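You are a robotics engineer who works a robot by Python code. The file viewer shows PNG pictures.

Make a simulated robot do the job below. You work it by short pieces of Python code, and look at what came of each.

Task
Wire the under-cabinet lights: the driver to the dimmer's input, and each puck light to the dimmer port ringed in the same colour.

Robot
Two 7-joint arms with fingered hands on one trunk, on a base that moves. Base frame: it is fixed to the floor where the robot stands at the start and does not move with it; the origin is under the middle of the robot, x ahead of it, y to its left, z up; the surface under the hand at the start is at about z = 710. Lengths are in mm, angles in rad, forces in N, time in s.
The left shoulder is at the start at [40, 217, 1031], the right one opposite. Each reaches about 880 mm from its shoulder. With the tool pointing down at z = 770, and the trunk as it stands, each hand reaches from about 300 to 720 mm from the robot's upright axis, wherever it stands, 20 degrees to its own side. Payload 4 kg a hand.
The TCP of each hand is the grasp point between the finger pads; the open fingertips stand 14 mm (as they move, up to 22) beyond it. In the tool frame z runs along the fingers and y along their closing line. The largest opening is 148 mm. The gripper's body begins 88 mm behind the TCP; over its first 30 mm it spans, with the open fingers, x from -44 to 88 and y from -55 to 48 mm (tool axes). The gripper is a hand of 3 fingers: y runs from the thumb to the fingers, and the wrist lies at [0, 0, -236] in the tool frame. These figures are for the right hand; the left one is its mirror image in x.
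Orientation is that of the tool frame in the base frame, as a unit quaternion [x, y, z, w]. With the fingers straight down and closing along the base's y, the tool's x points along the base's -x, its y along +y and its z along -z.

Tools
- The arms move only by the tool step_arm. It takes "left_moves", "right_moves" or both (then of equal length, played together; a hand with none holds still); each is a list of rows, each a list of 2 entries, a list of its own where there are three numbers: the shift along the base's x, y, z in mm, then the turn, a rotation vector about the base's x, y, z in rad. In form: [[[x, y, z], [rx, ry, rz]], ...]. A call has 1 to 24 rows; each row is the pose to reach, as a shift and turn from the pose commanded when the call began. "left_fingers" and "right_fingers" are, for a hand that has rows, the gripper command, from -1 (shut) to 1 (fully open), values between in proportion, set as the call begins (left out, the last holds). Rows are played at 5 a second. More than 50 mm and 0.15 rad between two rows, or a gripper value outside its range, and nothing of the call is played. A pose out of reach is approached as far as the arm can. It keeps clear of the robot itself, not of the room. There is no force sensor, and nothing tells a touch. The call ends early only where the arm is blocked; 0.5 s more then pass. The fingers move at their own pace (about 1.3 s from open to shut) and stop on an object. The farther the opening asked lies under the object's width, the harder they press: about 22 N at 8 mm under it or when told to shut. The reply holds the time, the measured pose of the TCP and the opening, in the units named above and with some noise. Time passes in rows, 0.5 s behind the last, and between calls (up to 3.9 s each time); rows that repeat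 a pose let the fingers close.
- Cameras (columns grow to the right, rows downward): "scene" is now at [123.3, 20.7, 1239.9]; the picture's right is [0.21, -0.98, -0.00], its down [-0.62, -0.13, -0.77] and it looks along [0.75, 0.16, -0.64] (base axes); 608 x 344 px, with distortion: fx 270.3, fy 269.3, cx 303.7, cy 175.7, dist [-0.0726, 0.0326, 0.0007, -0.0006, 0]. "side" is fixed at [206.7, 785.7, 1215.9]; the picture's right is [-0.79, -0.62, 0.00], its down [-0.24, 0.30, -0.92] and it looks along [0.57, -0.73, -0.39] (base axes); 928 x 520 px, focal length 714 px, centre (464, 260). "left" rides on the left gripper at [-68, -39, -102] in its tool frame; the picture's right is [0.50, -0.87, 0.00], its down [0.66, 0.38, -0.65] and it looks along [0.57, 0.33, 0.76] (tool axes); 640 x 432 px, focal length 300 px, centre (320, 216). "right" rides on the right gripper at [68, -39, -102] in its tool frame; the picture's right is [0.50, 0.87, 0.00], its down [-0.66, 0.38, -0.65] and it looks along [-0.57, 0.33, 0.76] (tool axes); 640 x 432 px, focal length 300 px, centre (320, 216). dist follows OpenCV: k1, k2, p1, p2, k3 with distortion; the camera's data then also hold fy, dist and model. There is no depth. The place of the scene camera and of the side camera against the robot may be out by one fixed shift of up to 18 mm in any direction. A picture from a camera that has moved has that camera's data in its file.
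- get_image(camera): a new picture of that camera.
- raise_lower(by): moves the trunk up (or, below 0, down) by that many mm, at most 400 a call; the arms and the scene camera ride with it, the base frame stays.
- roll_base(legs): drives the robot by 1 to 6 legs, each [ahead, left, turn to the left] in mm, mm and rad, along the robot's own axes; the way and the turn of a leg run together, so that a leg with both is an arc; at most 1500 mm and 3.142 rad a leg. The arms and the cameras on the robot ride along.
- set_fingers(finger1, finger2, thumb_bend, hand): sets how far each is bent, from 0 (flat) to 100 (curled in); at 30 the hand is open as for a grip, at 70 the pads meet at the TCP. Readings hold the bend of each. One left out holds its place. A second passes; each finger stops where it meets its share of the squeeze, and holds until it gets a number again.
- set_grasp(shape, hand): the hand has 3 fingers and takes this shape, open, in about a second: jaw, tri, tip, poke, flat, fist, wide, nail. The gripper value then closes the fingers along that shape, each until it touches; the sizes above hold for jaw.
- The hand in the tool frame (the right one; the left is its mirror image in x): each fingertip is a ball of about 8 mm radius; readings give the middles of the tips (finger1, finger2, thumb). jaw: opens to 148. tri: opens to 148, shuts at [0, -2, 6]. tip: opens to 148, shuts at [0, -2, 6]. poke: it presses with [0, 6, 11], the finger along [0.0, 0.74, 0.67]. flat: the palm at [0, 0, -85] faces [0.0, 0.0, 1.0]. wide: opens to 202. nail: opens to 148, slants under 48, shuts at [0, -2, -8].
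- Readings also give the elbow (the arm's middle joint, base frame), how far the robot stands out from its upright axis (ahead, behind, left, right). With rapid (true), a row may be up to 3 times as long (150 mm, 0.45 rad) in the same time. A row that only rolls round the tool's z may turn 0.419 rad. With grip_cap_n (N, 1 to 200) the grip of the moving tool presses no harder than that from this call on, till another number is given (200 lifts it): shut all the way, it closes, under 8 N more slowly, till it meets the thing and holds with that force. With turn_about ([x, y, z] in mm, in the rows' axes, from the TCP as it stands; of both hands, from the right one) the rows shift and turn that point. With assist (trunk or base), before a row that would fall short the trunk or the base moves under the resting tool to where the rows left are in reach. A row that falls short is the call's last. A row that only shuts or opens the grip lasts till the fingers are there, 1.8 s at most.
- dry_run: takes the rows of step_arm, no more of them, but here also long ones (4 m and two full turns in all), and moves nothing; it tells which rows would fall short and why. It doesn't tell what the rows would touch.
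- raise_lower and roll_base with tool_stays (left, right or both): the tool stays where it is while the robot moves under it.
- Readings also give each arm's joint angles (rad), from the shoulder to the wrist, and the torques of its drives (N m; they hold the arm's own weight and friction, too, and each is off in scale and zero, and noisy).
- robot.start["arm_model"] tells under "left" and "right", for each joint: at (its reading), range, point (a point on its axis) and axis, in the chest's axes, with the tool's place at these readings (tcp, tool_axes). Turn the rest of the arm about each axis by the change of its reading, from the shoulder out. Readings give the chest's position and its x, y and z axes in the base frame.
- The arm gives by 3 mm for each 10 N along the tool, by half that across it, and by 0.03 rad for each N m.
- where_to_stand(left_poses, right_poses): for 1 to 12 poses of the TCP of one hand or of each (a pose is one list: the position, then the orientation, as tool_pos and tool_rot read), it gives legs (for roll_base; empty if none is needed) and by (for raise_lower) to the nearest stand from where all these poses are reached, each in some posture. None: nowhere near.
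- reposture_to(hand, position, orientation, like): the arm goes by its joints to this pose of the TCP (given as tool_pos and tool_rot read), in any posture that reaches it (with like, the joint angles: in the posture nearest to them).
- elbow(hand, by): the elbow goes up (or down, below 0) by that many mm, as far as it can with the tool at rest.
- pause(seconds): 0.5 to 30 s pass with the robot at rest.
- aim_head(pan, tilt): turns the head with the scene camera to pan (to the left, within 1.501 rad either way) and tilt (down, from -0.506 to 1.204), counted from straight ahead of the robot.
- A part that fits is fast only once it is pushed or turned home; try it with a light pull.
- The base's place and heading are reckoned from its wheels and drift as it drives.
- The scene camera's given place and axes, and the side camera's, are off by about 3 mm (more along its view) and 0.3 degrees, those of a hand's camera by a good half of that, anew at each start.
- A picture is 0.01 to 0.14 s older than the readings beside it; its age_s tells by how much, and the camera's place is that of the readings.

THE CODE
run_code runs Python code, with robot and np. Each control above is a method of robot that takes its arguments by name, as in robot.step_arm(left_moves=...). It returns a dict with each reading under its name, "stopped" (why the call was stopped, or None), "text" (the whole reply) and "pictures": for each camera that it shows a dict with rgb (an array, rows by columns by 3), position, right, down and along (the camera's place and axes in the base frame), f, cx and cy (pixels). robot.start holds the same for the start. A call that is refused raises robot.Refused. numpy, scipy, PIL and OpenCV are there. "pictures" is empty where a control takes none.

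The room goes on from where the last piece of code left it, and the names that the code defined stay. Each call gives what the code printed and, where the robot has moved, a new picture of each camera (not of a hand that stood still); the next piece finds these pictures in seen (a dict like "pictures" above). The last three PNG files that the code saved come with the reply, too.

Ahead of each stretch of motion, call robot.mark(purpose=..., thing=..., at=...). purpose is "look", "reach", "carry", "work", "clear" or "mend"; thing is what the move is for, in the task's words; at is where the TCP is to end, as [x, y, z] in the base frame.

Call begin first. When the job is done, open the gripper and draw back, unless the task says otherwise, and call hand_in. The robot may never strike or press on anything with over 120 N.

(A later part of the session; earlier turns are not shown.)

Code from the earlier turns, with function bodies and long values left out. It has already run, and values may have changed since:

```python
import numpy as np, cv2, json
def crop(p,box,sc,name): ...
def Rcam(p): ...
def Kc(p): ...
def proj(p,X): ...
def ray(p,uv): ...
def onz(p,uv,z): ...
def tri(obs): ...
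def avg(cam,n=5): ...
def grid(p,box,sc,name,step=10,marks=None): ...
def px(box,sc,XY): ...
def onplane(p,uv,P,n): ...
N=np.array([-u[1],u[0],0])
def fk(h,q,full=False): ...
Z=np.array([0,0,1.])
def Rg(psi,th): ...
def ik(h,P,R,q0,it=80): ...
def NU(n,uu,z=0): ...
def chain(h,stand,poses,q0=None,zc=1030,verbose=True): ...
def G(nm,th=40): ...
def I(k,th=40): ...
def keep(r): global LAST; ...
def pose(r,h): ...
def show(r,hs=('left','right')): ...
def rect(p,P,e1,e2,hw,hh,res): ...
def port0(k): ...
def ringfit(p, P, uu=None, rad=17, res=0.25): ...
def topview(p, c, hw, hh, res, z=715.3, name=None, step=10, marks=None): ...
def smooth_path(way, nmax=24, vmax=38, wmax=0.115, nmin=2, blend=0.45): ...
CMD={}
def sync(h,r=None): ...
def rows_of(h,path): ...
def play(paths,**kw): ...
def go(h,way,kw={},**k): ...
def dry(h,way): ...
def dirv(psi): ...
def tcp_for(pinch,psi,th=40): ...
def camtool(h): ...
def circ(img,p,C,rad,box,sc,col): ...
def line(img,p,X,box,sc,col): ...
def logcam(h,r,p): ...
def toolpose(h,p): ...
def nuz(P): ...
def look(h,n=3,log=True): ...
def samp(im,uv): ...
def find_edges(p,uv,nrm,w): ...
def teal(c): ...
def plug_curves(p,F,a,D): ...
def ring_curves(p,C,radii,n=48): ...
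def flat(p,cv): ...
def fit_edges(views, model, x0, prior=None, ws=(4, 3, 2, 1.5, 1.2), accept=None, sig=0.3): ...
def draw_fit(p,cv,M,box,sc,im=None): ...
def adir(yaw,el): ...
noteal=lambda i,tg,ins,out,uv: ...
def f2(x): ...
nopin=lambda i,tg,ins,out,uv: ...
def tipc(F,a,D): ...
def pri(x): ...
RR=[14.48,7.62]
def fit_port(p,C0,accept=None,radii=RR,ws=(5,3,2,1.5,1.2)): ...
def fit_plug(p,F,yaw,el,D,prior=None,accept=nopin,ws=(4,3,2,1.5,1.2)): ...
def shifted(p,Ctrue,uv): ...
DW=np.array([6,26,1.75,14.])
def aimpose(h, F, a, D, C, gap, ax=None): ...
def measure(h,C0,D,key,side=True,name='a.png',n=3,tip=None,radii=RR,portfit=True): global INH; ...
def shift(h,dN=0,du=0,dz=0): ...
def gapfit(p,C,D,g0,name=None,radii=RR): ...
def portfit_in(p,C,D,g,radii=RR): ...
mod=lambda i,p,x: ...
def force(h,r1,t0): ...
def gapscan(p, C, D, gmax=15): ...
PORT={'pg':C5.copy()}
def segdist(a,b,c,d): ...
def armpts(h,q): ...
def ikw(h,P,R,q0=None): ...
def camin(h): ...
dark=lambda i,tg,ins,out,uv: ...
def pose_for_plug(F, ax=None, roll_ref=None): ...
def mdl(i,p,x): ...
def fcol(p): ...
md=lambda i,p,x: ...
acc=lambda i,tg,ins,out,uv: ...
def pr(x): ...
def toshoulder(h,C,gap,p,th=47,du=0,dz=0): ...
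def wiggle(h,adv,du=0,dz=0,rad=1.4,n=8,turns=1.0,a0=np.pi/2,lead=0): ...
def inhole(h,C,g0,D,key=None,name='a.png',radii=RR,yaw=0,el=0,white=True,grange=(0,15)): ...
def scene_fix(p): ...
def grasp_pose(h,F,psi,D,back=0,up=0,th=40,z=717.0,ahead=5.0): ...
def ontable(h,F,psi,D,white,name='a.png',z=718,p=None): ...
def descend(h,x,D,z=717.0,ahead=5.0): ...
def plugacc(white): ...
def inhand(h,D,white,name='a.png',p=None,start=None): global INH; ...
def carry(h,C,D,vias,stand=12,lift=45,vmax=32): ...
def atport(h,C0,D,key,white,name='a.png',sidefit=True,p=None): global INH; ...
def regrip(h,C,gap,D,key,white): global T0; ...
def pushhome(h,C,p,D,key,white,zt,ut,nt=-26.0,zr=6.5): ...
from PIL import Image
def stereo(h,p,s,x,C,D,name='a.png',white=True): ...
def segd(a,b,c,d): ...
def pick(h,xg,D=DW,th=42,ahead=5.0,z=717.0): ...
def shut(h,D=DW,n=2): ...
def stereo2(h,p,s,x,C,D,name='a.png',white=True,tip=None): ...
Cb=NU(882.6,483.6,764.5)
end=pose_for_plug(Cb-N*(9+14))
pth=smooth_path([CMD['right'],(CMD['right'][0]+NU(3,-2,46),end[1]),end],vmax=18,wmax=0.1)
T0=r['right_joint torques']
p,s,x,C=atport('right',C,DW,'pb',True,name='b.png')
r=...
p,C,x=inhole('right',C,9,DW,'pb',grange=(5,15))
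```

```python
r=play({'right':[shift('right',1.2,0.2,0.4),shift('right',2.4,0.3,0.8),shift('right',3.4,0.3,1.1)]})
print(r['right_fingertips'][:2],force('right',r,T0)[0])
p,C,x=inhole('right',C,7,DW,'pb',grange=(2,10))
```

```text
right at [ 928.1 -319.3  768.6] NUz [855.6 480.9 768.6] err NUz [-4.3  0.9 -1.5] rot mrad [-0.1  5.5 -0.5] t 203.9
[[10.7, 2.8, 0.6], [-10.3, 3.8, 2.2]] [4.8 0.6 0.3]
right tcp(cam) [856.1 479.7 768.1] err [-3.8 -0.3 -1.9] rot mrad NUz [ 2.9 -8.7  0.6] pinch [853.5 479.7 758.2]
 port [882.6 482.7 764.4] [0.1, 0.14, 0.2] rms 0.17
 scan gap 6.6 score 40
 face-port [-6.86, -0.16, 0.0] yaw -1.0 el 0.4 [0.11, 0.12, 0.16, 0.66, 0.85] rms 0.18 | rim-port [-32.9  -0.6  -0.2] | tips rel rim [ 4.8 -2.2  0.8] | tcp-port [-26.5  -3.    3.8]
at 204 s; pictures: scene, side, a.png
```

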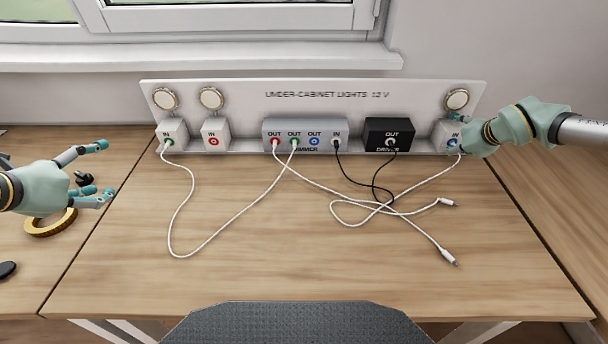

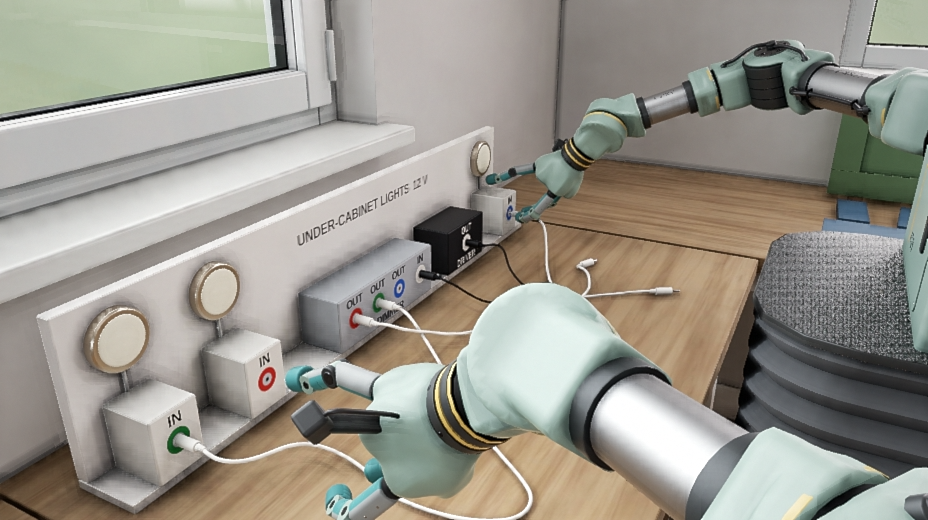

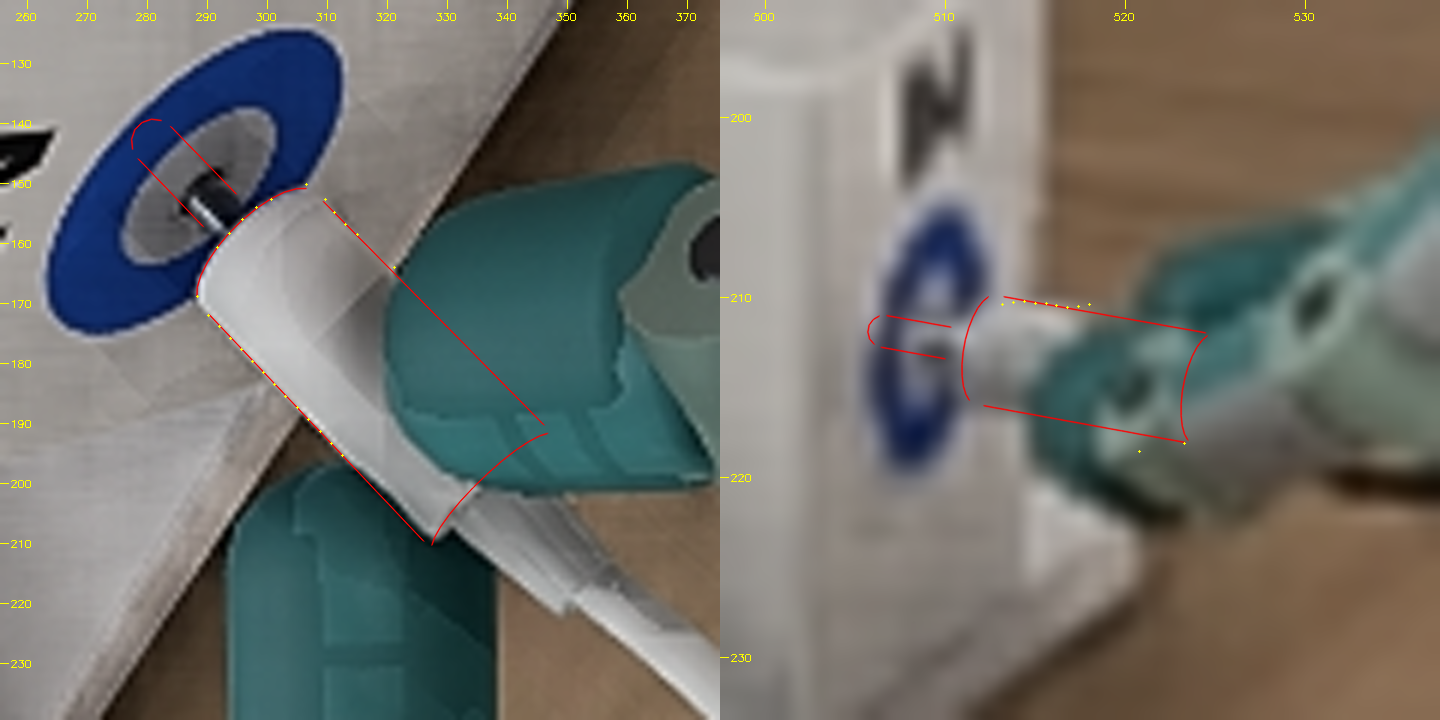

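```python
p,C,x=regrip('right',C,6.9,DW,'pb',True)
Pt,Rt=toolpose('right',p); d=nuz(Pt-C); g=-(x[:3]-C)@N
if 5<g<9 and abs(d[0]+g+32.3)<2.2 and abs(d[1]+2.2)<2.2 and abs(d[2]-3.6)<2.2:
    r=keep(robot.set_fingers(finger1=76,finger2=76,hand='right')); print(r['right_fingertips'][:2],force('right',r,T0)[0])
    p,C,x=inhole('right',C,g,DW,'pb',grange=(4,10))
    print(nuz(CMD['right'][0]-C))
```

```text
right at [ 917.  -321.5  767.7] NUz [844.3 481.1 767.7] err NUz [ 0.7  0.7 -1.7] rot mrad [-0.5 -0.3 -1.9] t 206.9
right tcp(cam) [844.1 480.3 768.4] err [ 0.4 -0.1 -1. ] rot mrad NUz [-1.2 -0.2 -0.2] pinch [842.7 480.3 758.2]
 port [883.5 482.8 764.6] [0.14, 0.14, 0.17] rms 0.16
 scan gap 6.9 score 37
 face-port [-6.73, -0.25, -0.1] yaw -1.5 el 1.8 [0.09, 0.11, 0.14, 0.41, 0.59] rms 0.15 | rim-port [-32.7  -0.9  -0.9] | tips rel rim [-9.1 -2.5 -6. ] | tcp-port [-39.5  -2.5   3.8]
[[8.2, 2.3, 2.6], [-9.1, 2.4, 3.5]] [2.9 0.9 0.2]
right tcp(cam) [843.3 480.1 767.4] err [-0.3 -0.3 -2. ] rot mrad NUz [-0.6 -1.9 -0.5] pinch [841.9 480.1 757.2]
 port [883.6 482.7 763.9] [0.14, 0.13, 0.17] rms 0.15
 scan gap 5.8 score 29
 face-port [-6.48, -0.32, 0.64] yaw -0.1 el -3.7 [0.1, 0.12, 0.15, 0.47, 0.61] rms 0.19 | rim-port [-32.4  -0.4   2.3] | tips rel rim [-7.2 -2.7 -2.6] | tcp-port [-40.3  -2.6   3.5]
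[-39.9  -2.3   5.5]
at 208 s; pictures: scene, right, side, b.png, a.png
```

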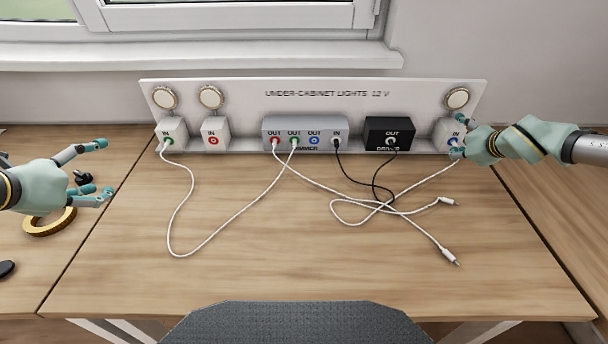

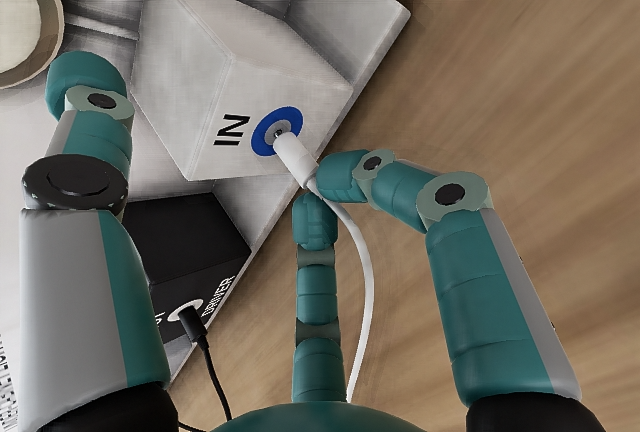

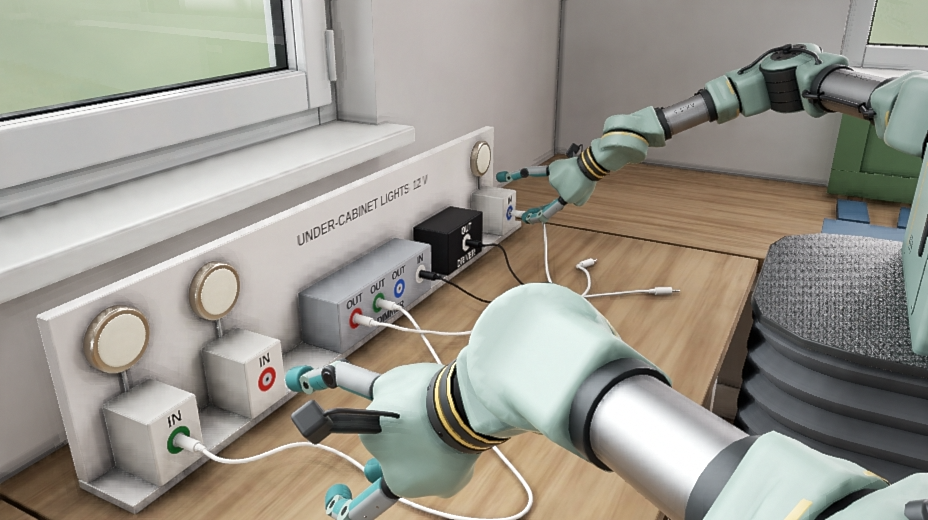

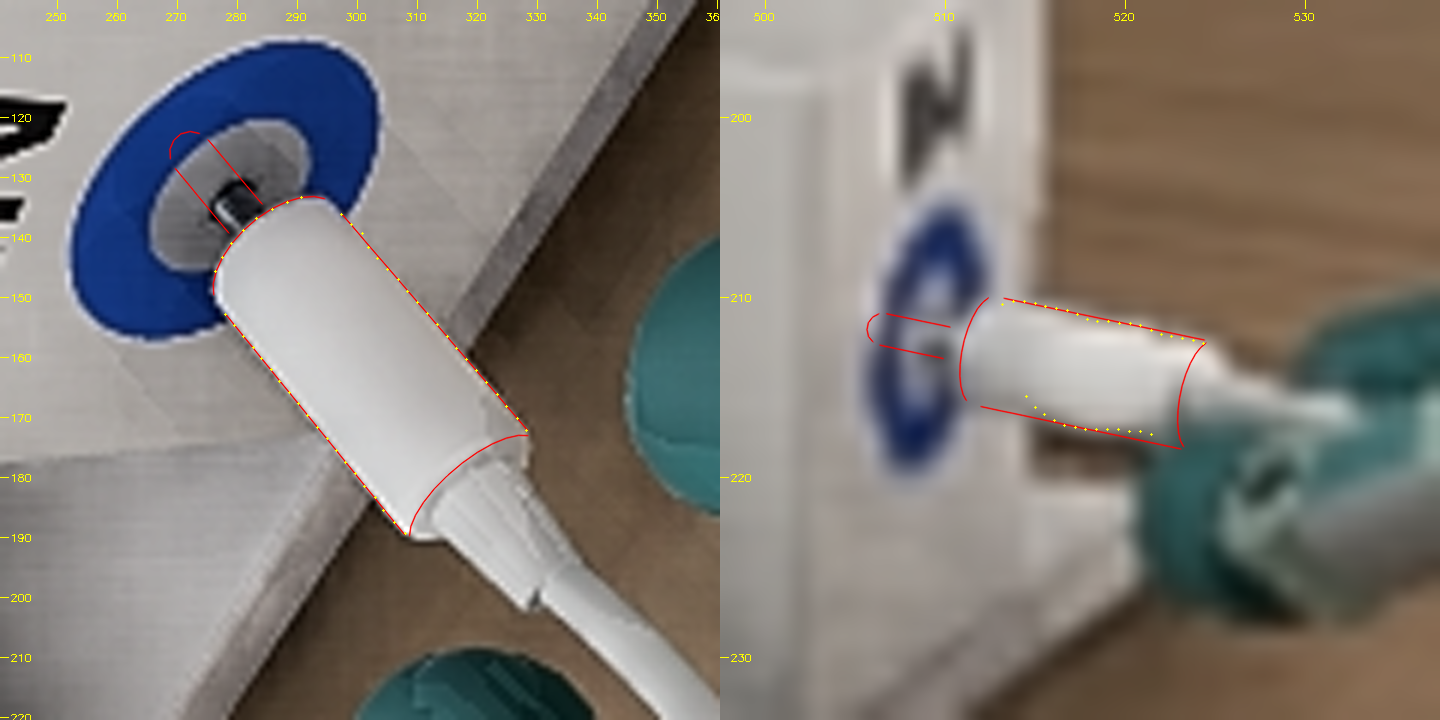

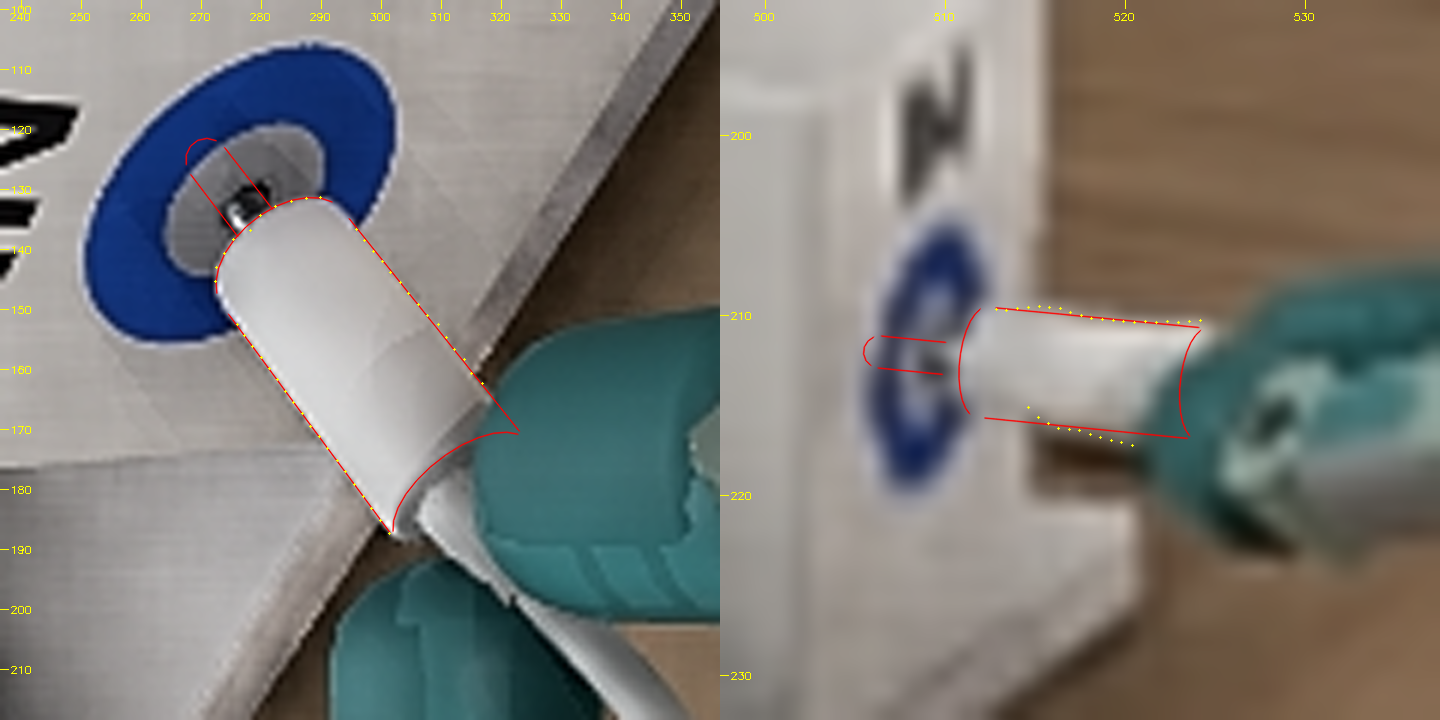

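```python
r=go('right',[shift('right',6,0.4,-0.2),shift('right',15.0,0.8,1.0)],vmax=2.6); print(r['right_fingertips'][:2],force('right',r,T0)[0])
p,C,x=inhole('right',C,0.5,DW,'pb',grange=(0,7))
```

```text
right at [ 924.7 -320.6  768.7] NUz [852.  481.6 768.7] err NUz [-6.6  0.4 -1.7] rot mrad [-1.7  4.  -3.7] t 210.0
[[8.4, 5.5, 3.1], [-9.0, 6.3, 3.8]] [15.9  1.  -1.1]
right tcp(cam) [853.5 482.5 769.5] err [-5.1  1.3 -0.9] rot mrad NUz [ 1.4 -6.8 -1.9] pinch [852.1 482.5 759.3]
 port [882.9 483.9 764.7] [0.13, 0.15, 0.2] rms 0.17
 scan gap 0.6 score 28
 face-port [-0.72, -0.09, 0.16] yaw 1.2 el -2.0 [0.1, 0.12, 0.16, 0.55, 0.75] rms 0.19 | rim-port [-26.7   0.5   1.1] | tips rel rim [-4.2 -2.2 -2.9] | tcp-port [-29.4  -1.4   4.8]
at 210 s; pictures: scene, right, side, a.png
```

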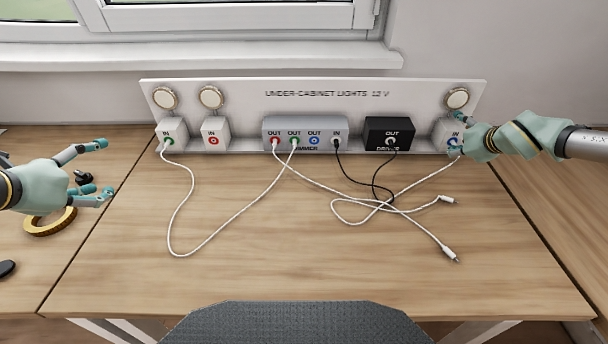

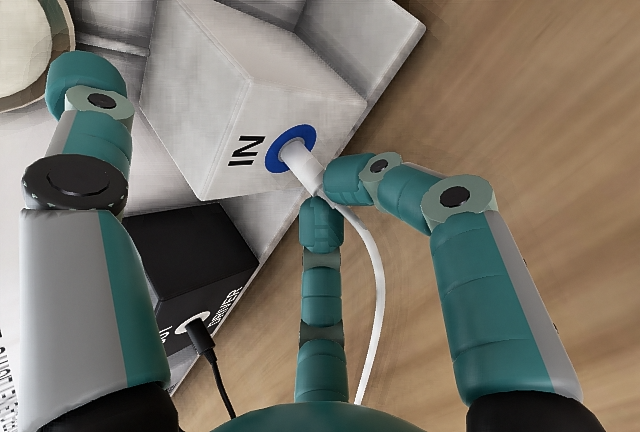

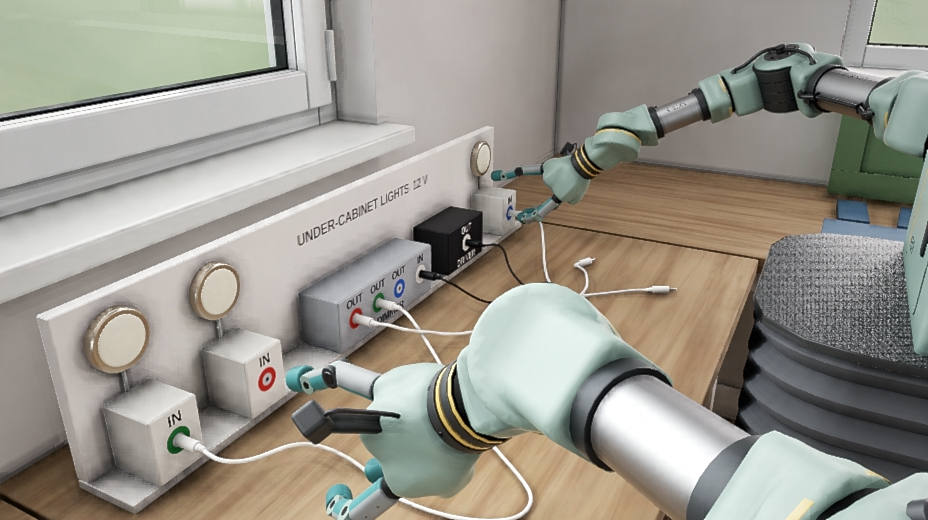

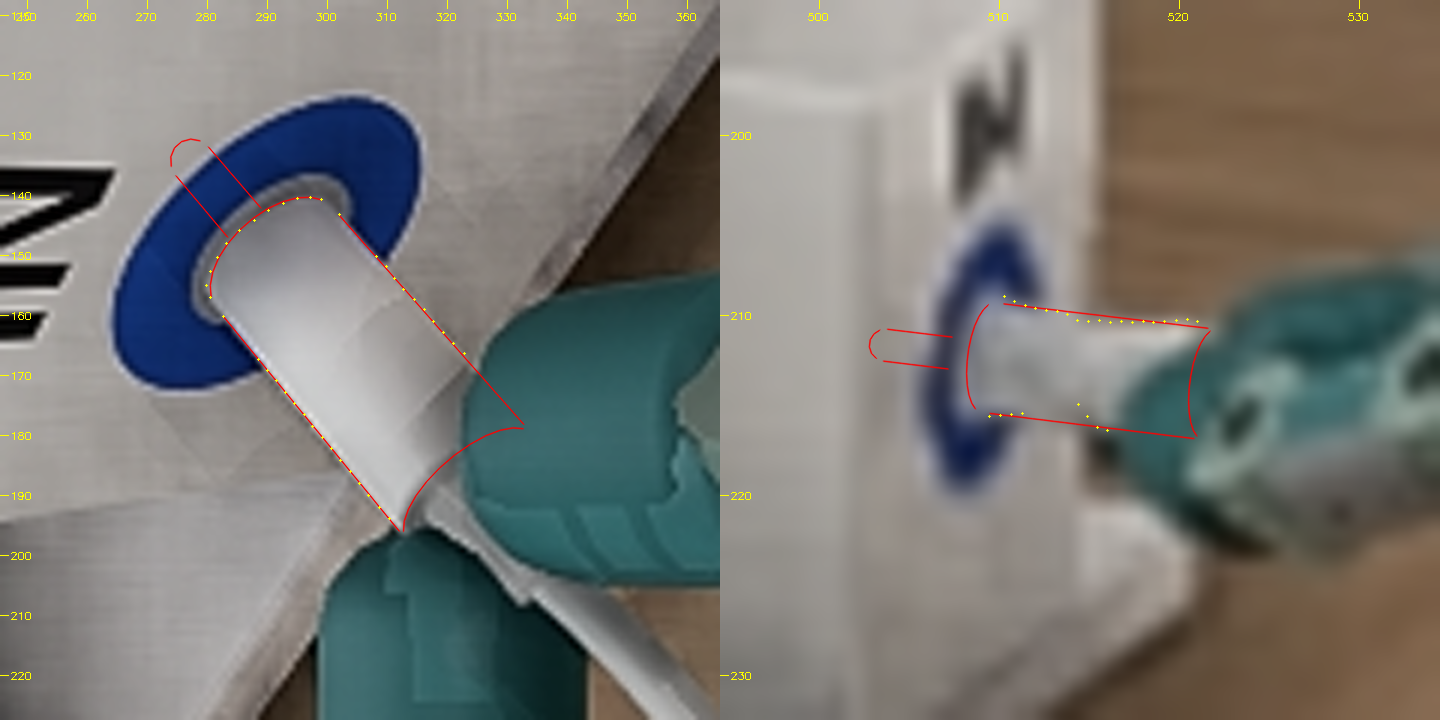

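```python
r=play({'right':[shift('right',0,-0.5,-1.0),shift('right',0.5,-0.9,-2.0),shift('right',1.3,-0.9,-2.2)]}); print(r['right_fingertips'][:2],force('right',r,T0)[0])
p,C,x=inhole('right',C,0.5,DW,'pb',grange=(0,2))
```

```text
right at [ 927.6 -320.8  768.2] NUz [854.8 482.3 768.2] err NUz [-5.1  2.   0. ] rot mrad [-3.4  2.  -2.9] t 210.9
[[8.4, 5.5, 3.1], [-9.1, 4.7, 3.3]] [17.3  0.8 -3.4]
right tcp(cam) [853.6 481.6 769.3] err [-6.3  1.3  1.1] rot mrad NUz [ 0.1 -4.1 -1.6] pinch [852.3 481.6 759.1]
 port [882.4 483.3 765.4] [0.13, 0.15, 0.19] rms 0.17
 scan gap 0.6 score 26
 face-port [-0.68, -0.08, 0.26] yaw 0.9 el -1.1 [0.1, 0.13, 0.16, 0.56, 0.76] rms 0.17 | rim-port [-26.7   0.3   0.7] | tips rel rim [-3.3 -2.4 -2.7] | tcp-port [-28.8  -1.7   3.9]
at 211 s; pictures: scene, side, a.png
```

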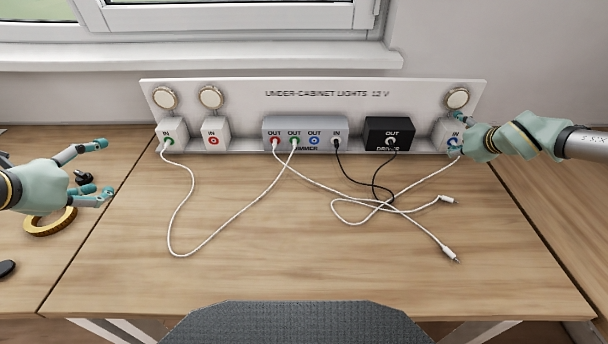

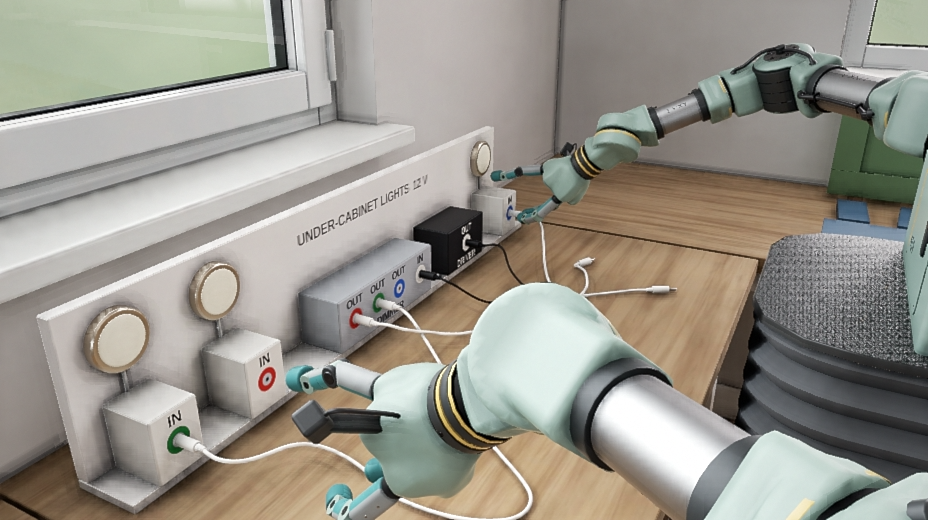

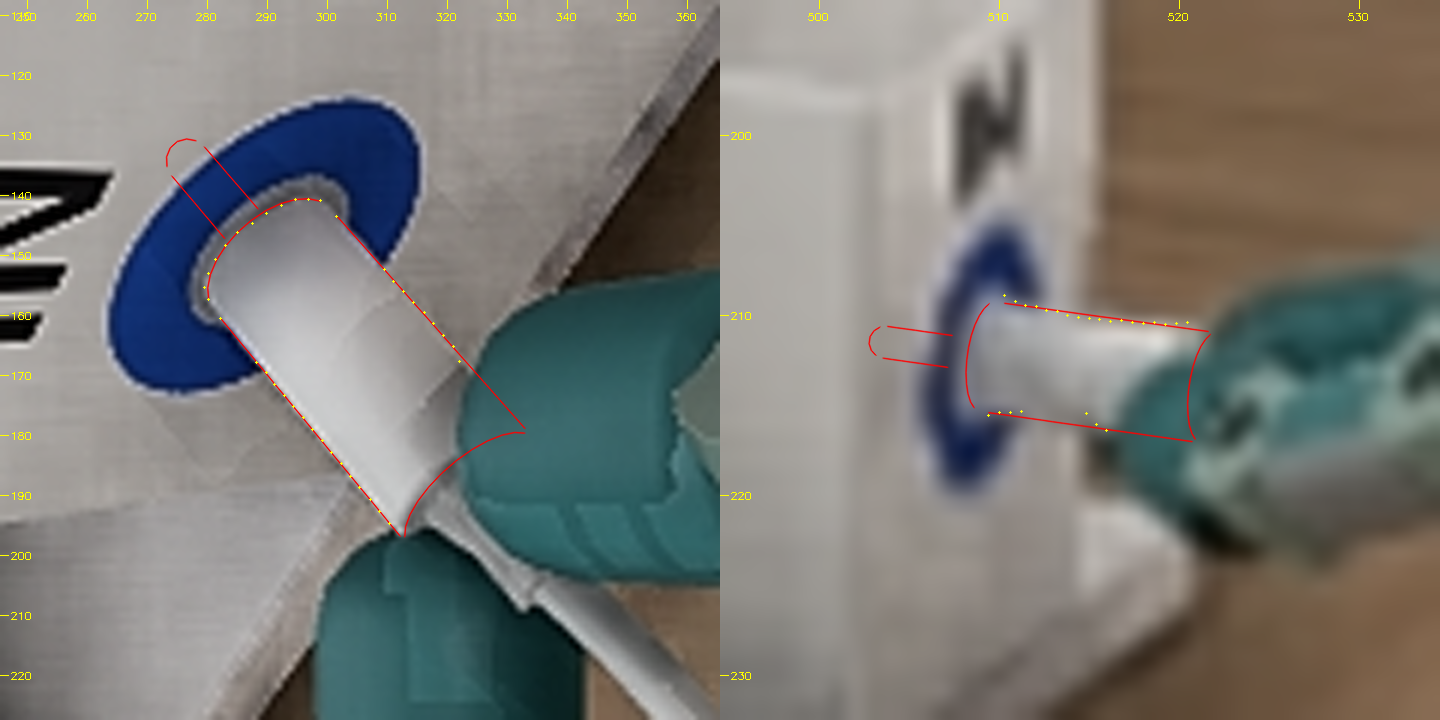

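```python
def gapprof(h,C,x,D,name='b.png',n=12,p=None):
    p=avg(h,n) if p is None else p; im=p['rgb'].astype(np.float32)
    gs=np.arange(-4,4.01,0.1); rows=[]
    for g in gs:
        cv=[c for c in plug_curves(p,C-g*N,N,D) if c[0]=='front'][0]; X=cv[1][2:10]
        v=samp(im,proj(p,X)[None])[0]; rows.append(v.mean(0))
    rows=np.array(rows); L=rows.mean(1)
    print(' g   :',' '.join('%4.1f'%g for g in gs[::3])); print(' lum :',' '.join('%4.0f'%v for v in L[::3]))
    dL=np.gradient(L); m=(gs>-1)&(gs<3); print(' steepest rise at gap %.2f'%gs[m][np.argmax(dL[m])])
    c=proj(p,C).round().astype(int); box=(c[0]-22,c[1]-22,c[0]+22,c[1]+22)
    a_=draw_fit(p,[c_ for c_ in plug_curves(p,C,N,D) if c_[0] in('front','body')],None,box,16); a_=draw_fit(p,ring_curves(p,C,RR),None,box,16,a_)
    Image.fromarray(np.hstack([a_,grid(p,box,16,None)])).save(name); return p
pp=gapprof('right',C,x,DW)
```

```text
g   : -4.0 -3.7 -3.4 -3.1 -2.8 -2.5 -2.2 -1.9 -1.6 -1.3 -1.0 -0.7 -0.4 -0.1  0.2  0.5  0.8  1.1  1.4  1.7  2.0  2.3  2.6  2.9  3.2  3.5  3.8
 lum :   54   53   53   52   51   50   47   42   43   62   98  109   97   91   91  103  117  122  122  123  126  128  130  132  134  136  139
 steepest rise at gap -1.00
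at 211 s; pictures: b.png
```

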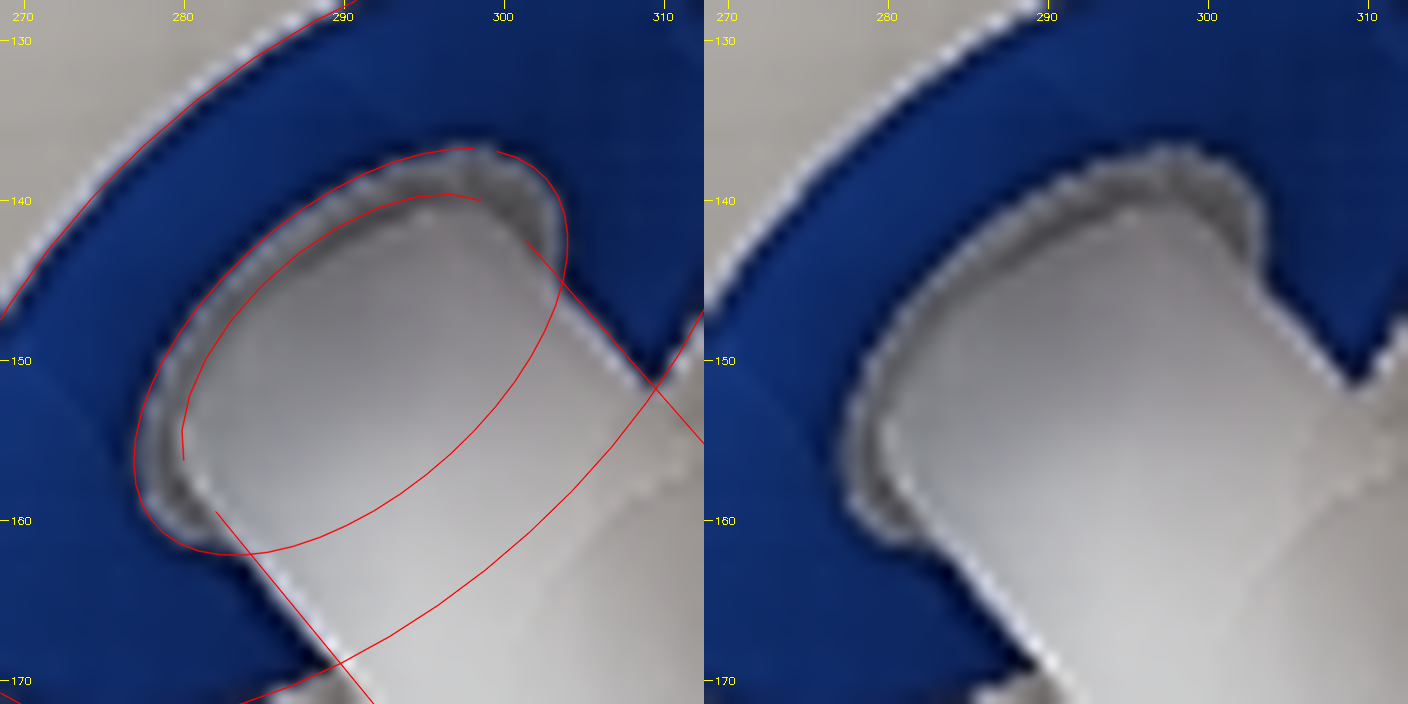

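```python
r=wiggle('right',0.6,du=-0.4,dz=-1.0,rad=1.3,n=6,a0=-np.pi/2)
p,C,x=inhole('right',C,0.5,DW,'pb',grange=(0,2))
pp=gapprof('right',C,x,DW)
```

```text
right at [ 927.3 -320.7  767.3] NUz [854.6 482.1 767.3] err NUz [-6.   2.2  0.1] rot mrad [-3.4  2.  -2.9] t 212.6
 tips [[8.2, 4.8, 2.2], [-9.1, 4.7, 3.3]] force [19.3  0.7 -4.9]
right tcp(cam) [855.9 481.8 767.2] err [-4.6  1.8 -0. ] rot mrad NUz [ 0.8 -3.7 -4.6] pinch [854.5 481.7 757. ]
 port [883.3 483.9 765. ] [0.12, 0.14, 0.18] rms 0.15
 scan gap 0.6 score 35
 face-port [-0.63, -0.0, 0.17] yaw 0.6 el -0.5 [0.1, 0.12, 0.15, 0.56, 0.77] rms 0.17 | rim-port [-26.6   0.3   0.4] | tips rel rim [-2.1 -2.9 -3.5] | tcp-port [-27.4  -2.1   2.2]
 g   : -4.0 -3.7 -3.4 -3.1 -2.8 -2.5 -2.2 -1.9 -1.6 -1.3 -1.0 -0.7 -0.4 -0.1  0.2  0.5  0.8  1.1  1.4  1.7  2.0  2.3  2.6  2.9  3.2  3.5  3.8
 lum :   54   53   52   52   51   50   47   42   40   64   97  102   93   89   91  104  117  122  123  124  125  128  131  134  136  138  140
 steepest rise at gap -1.00
at 213 s; pictures: scene, side, a.png, b.png
```

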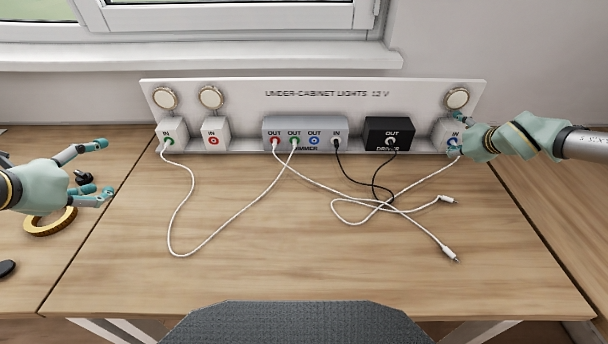

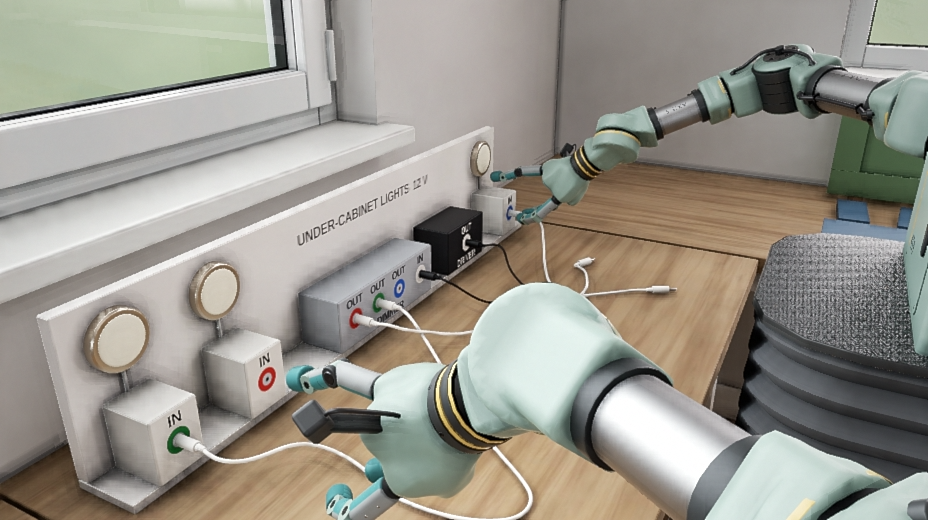

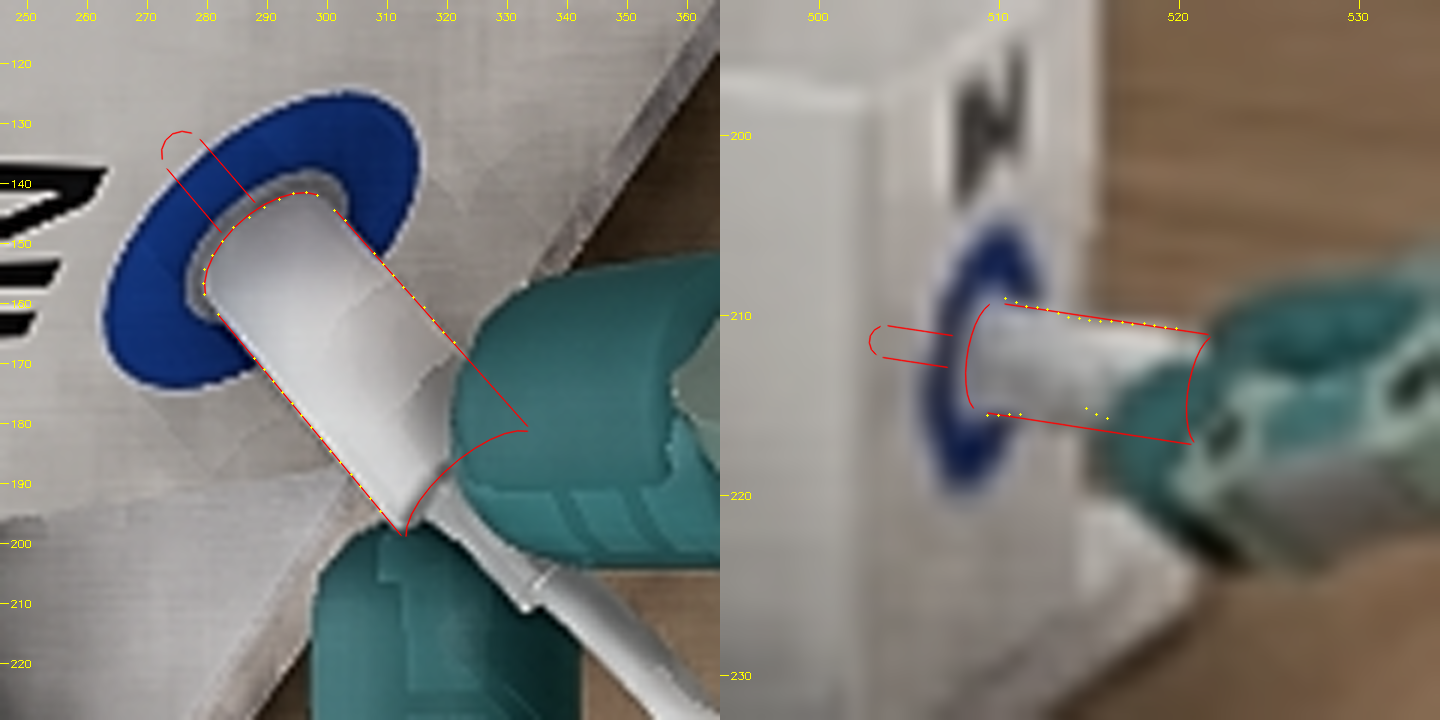

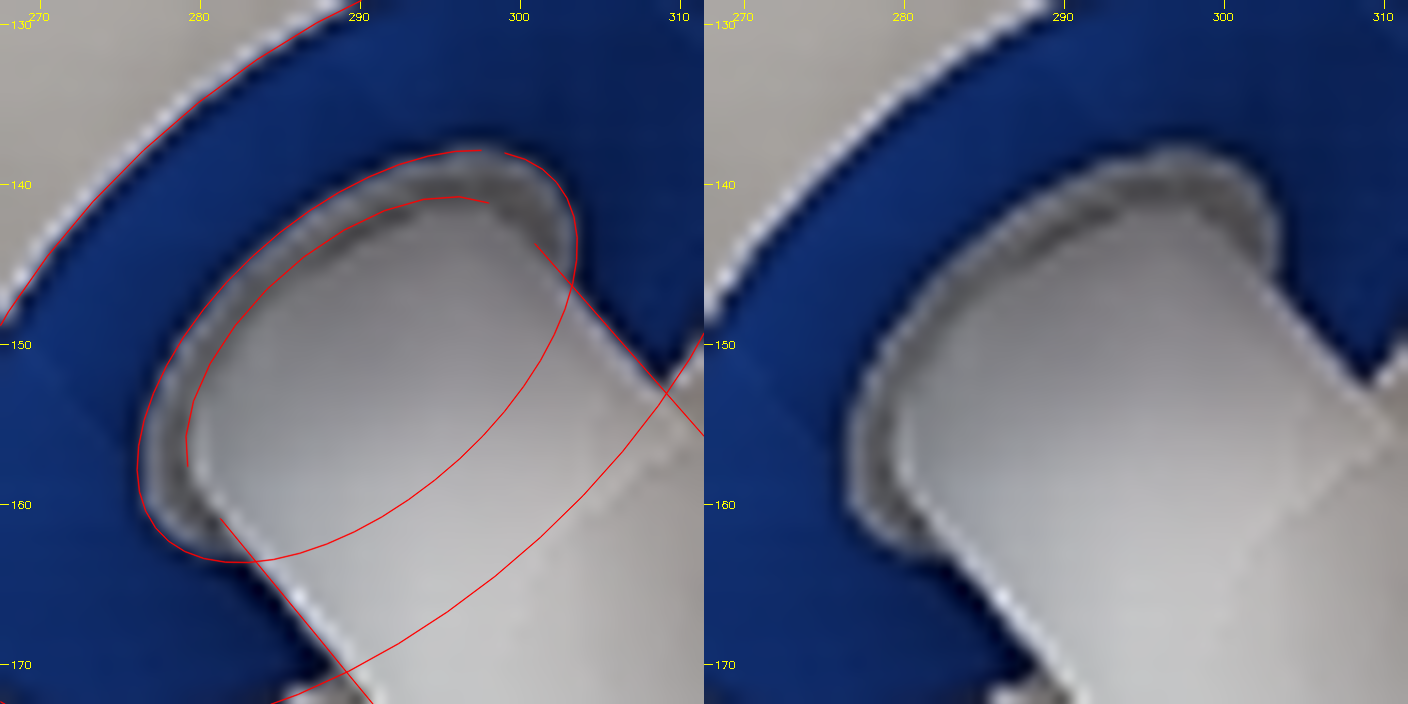

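```python
robot.mark(purpose='clear',thing="plug in the blue puck light's socket",at=(CMD['right'][0]+NU(-25,0,50)).tolist())
r=keep(robot.set_fingers(finger1=63.5,finger2=63.5,hand='right'))
p,C,x=inhole('right',C,0.5,DW,'pb',grange=(0,2))
PORT['pb']=C.copy()
pp=gapprof('right',C,x,DW)
ps=scene_fix(avg('scene',8))
topview(ps,(690,270),260,180,0.4,z=714,name='c.png',step=20);
```

```text
right tcp(cam) [858.9 481.2 766.4] err [-1.6  1.2 -0.8] rot mrad NUz [ 0.7  1.3 -0.4] pinch [857.6 481.2 756.2]
 port [881.4 484.  764.7] [0.12, 0.14, 0.18] rms 0.22
 scan gap 0.8 score 28
 face-port [-0.7, 0.04, 0.24] yaw -0.3 el 0.5 [0.08, 0.12, 0.15, 0.47, 0.68] rms 0.16 | rim-port [-26.7  -0.1   0. ] | tips rel rim [ 0.6 -3.  -9.8] | tcp-port [-22.5  -2.9   1.8]
 g   : -4.0 -3.7 -3.4 -3.1 -2.8 -2.5 -2.2 -1.9 -1.6 -1.3 -1.0 -0.7 -0.4 -0.1  0.2  0.5  0.8  1.1  1.4  1.7  2.0  2.3  2.6  2.9  3.2  3.5  3.8
 lum :   58   58   57   56   54   53   51   46   42   54   94  113  103   96   91   98  114  122  122  123  125  127  130  132  134  137  139
 steepest rise at gap -1.00
at 214 s; pictures: scene, right, side, a.png, b.png, c.png
```

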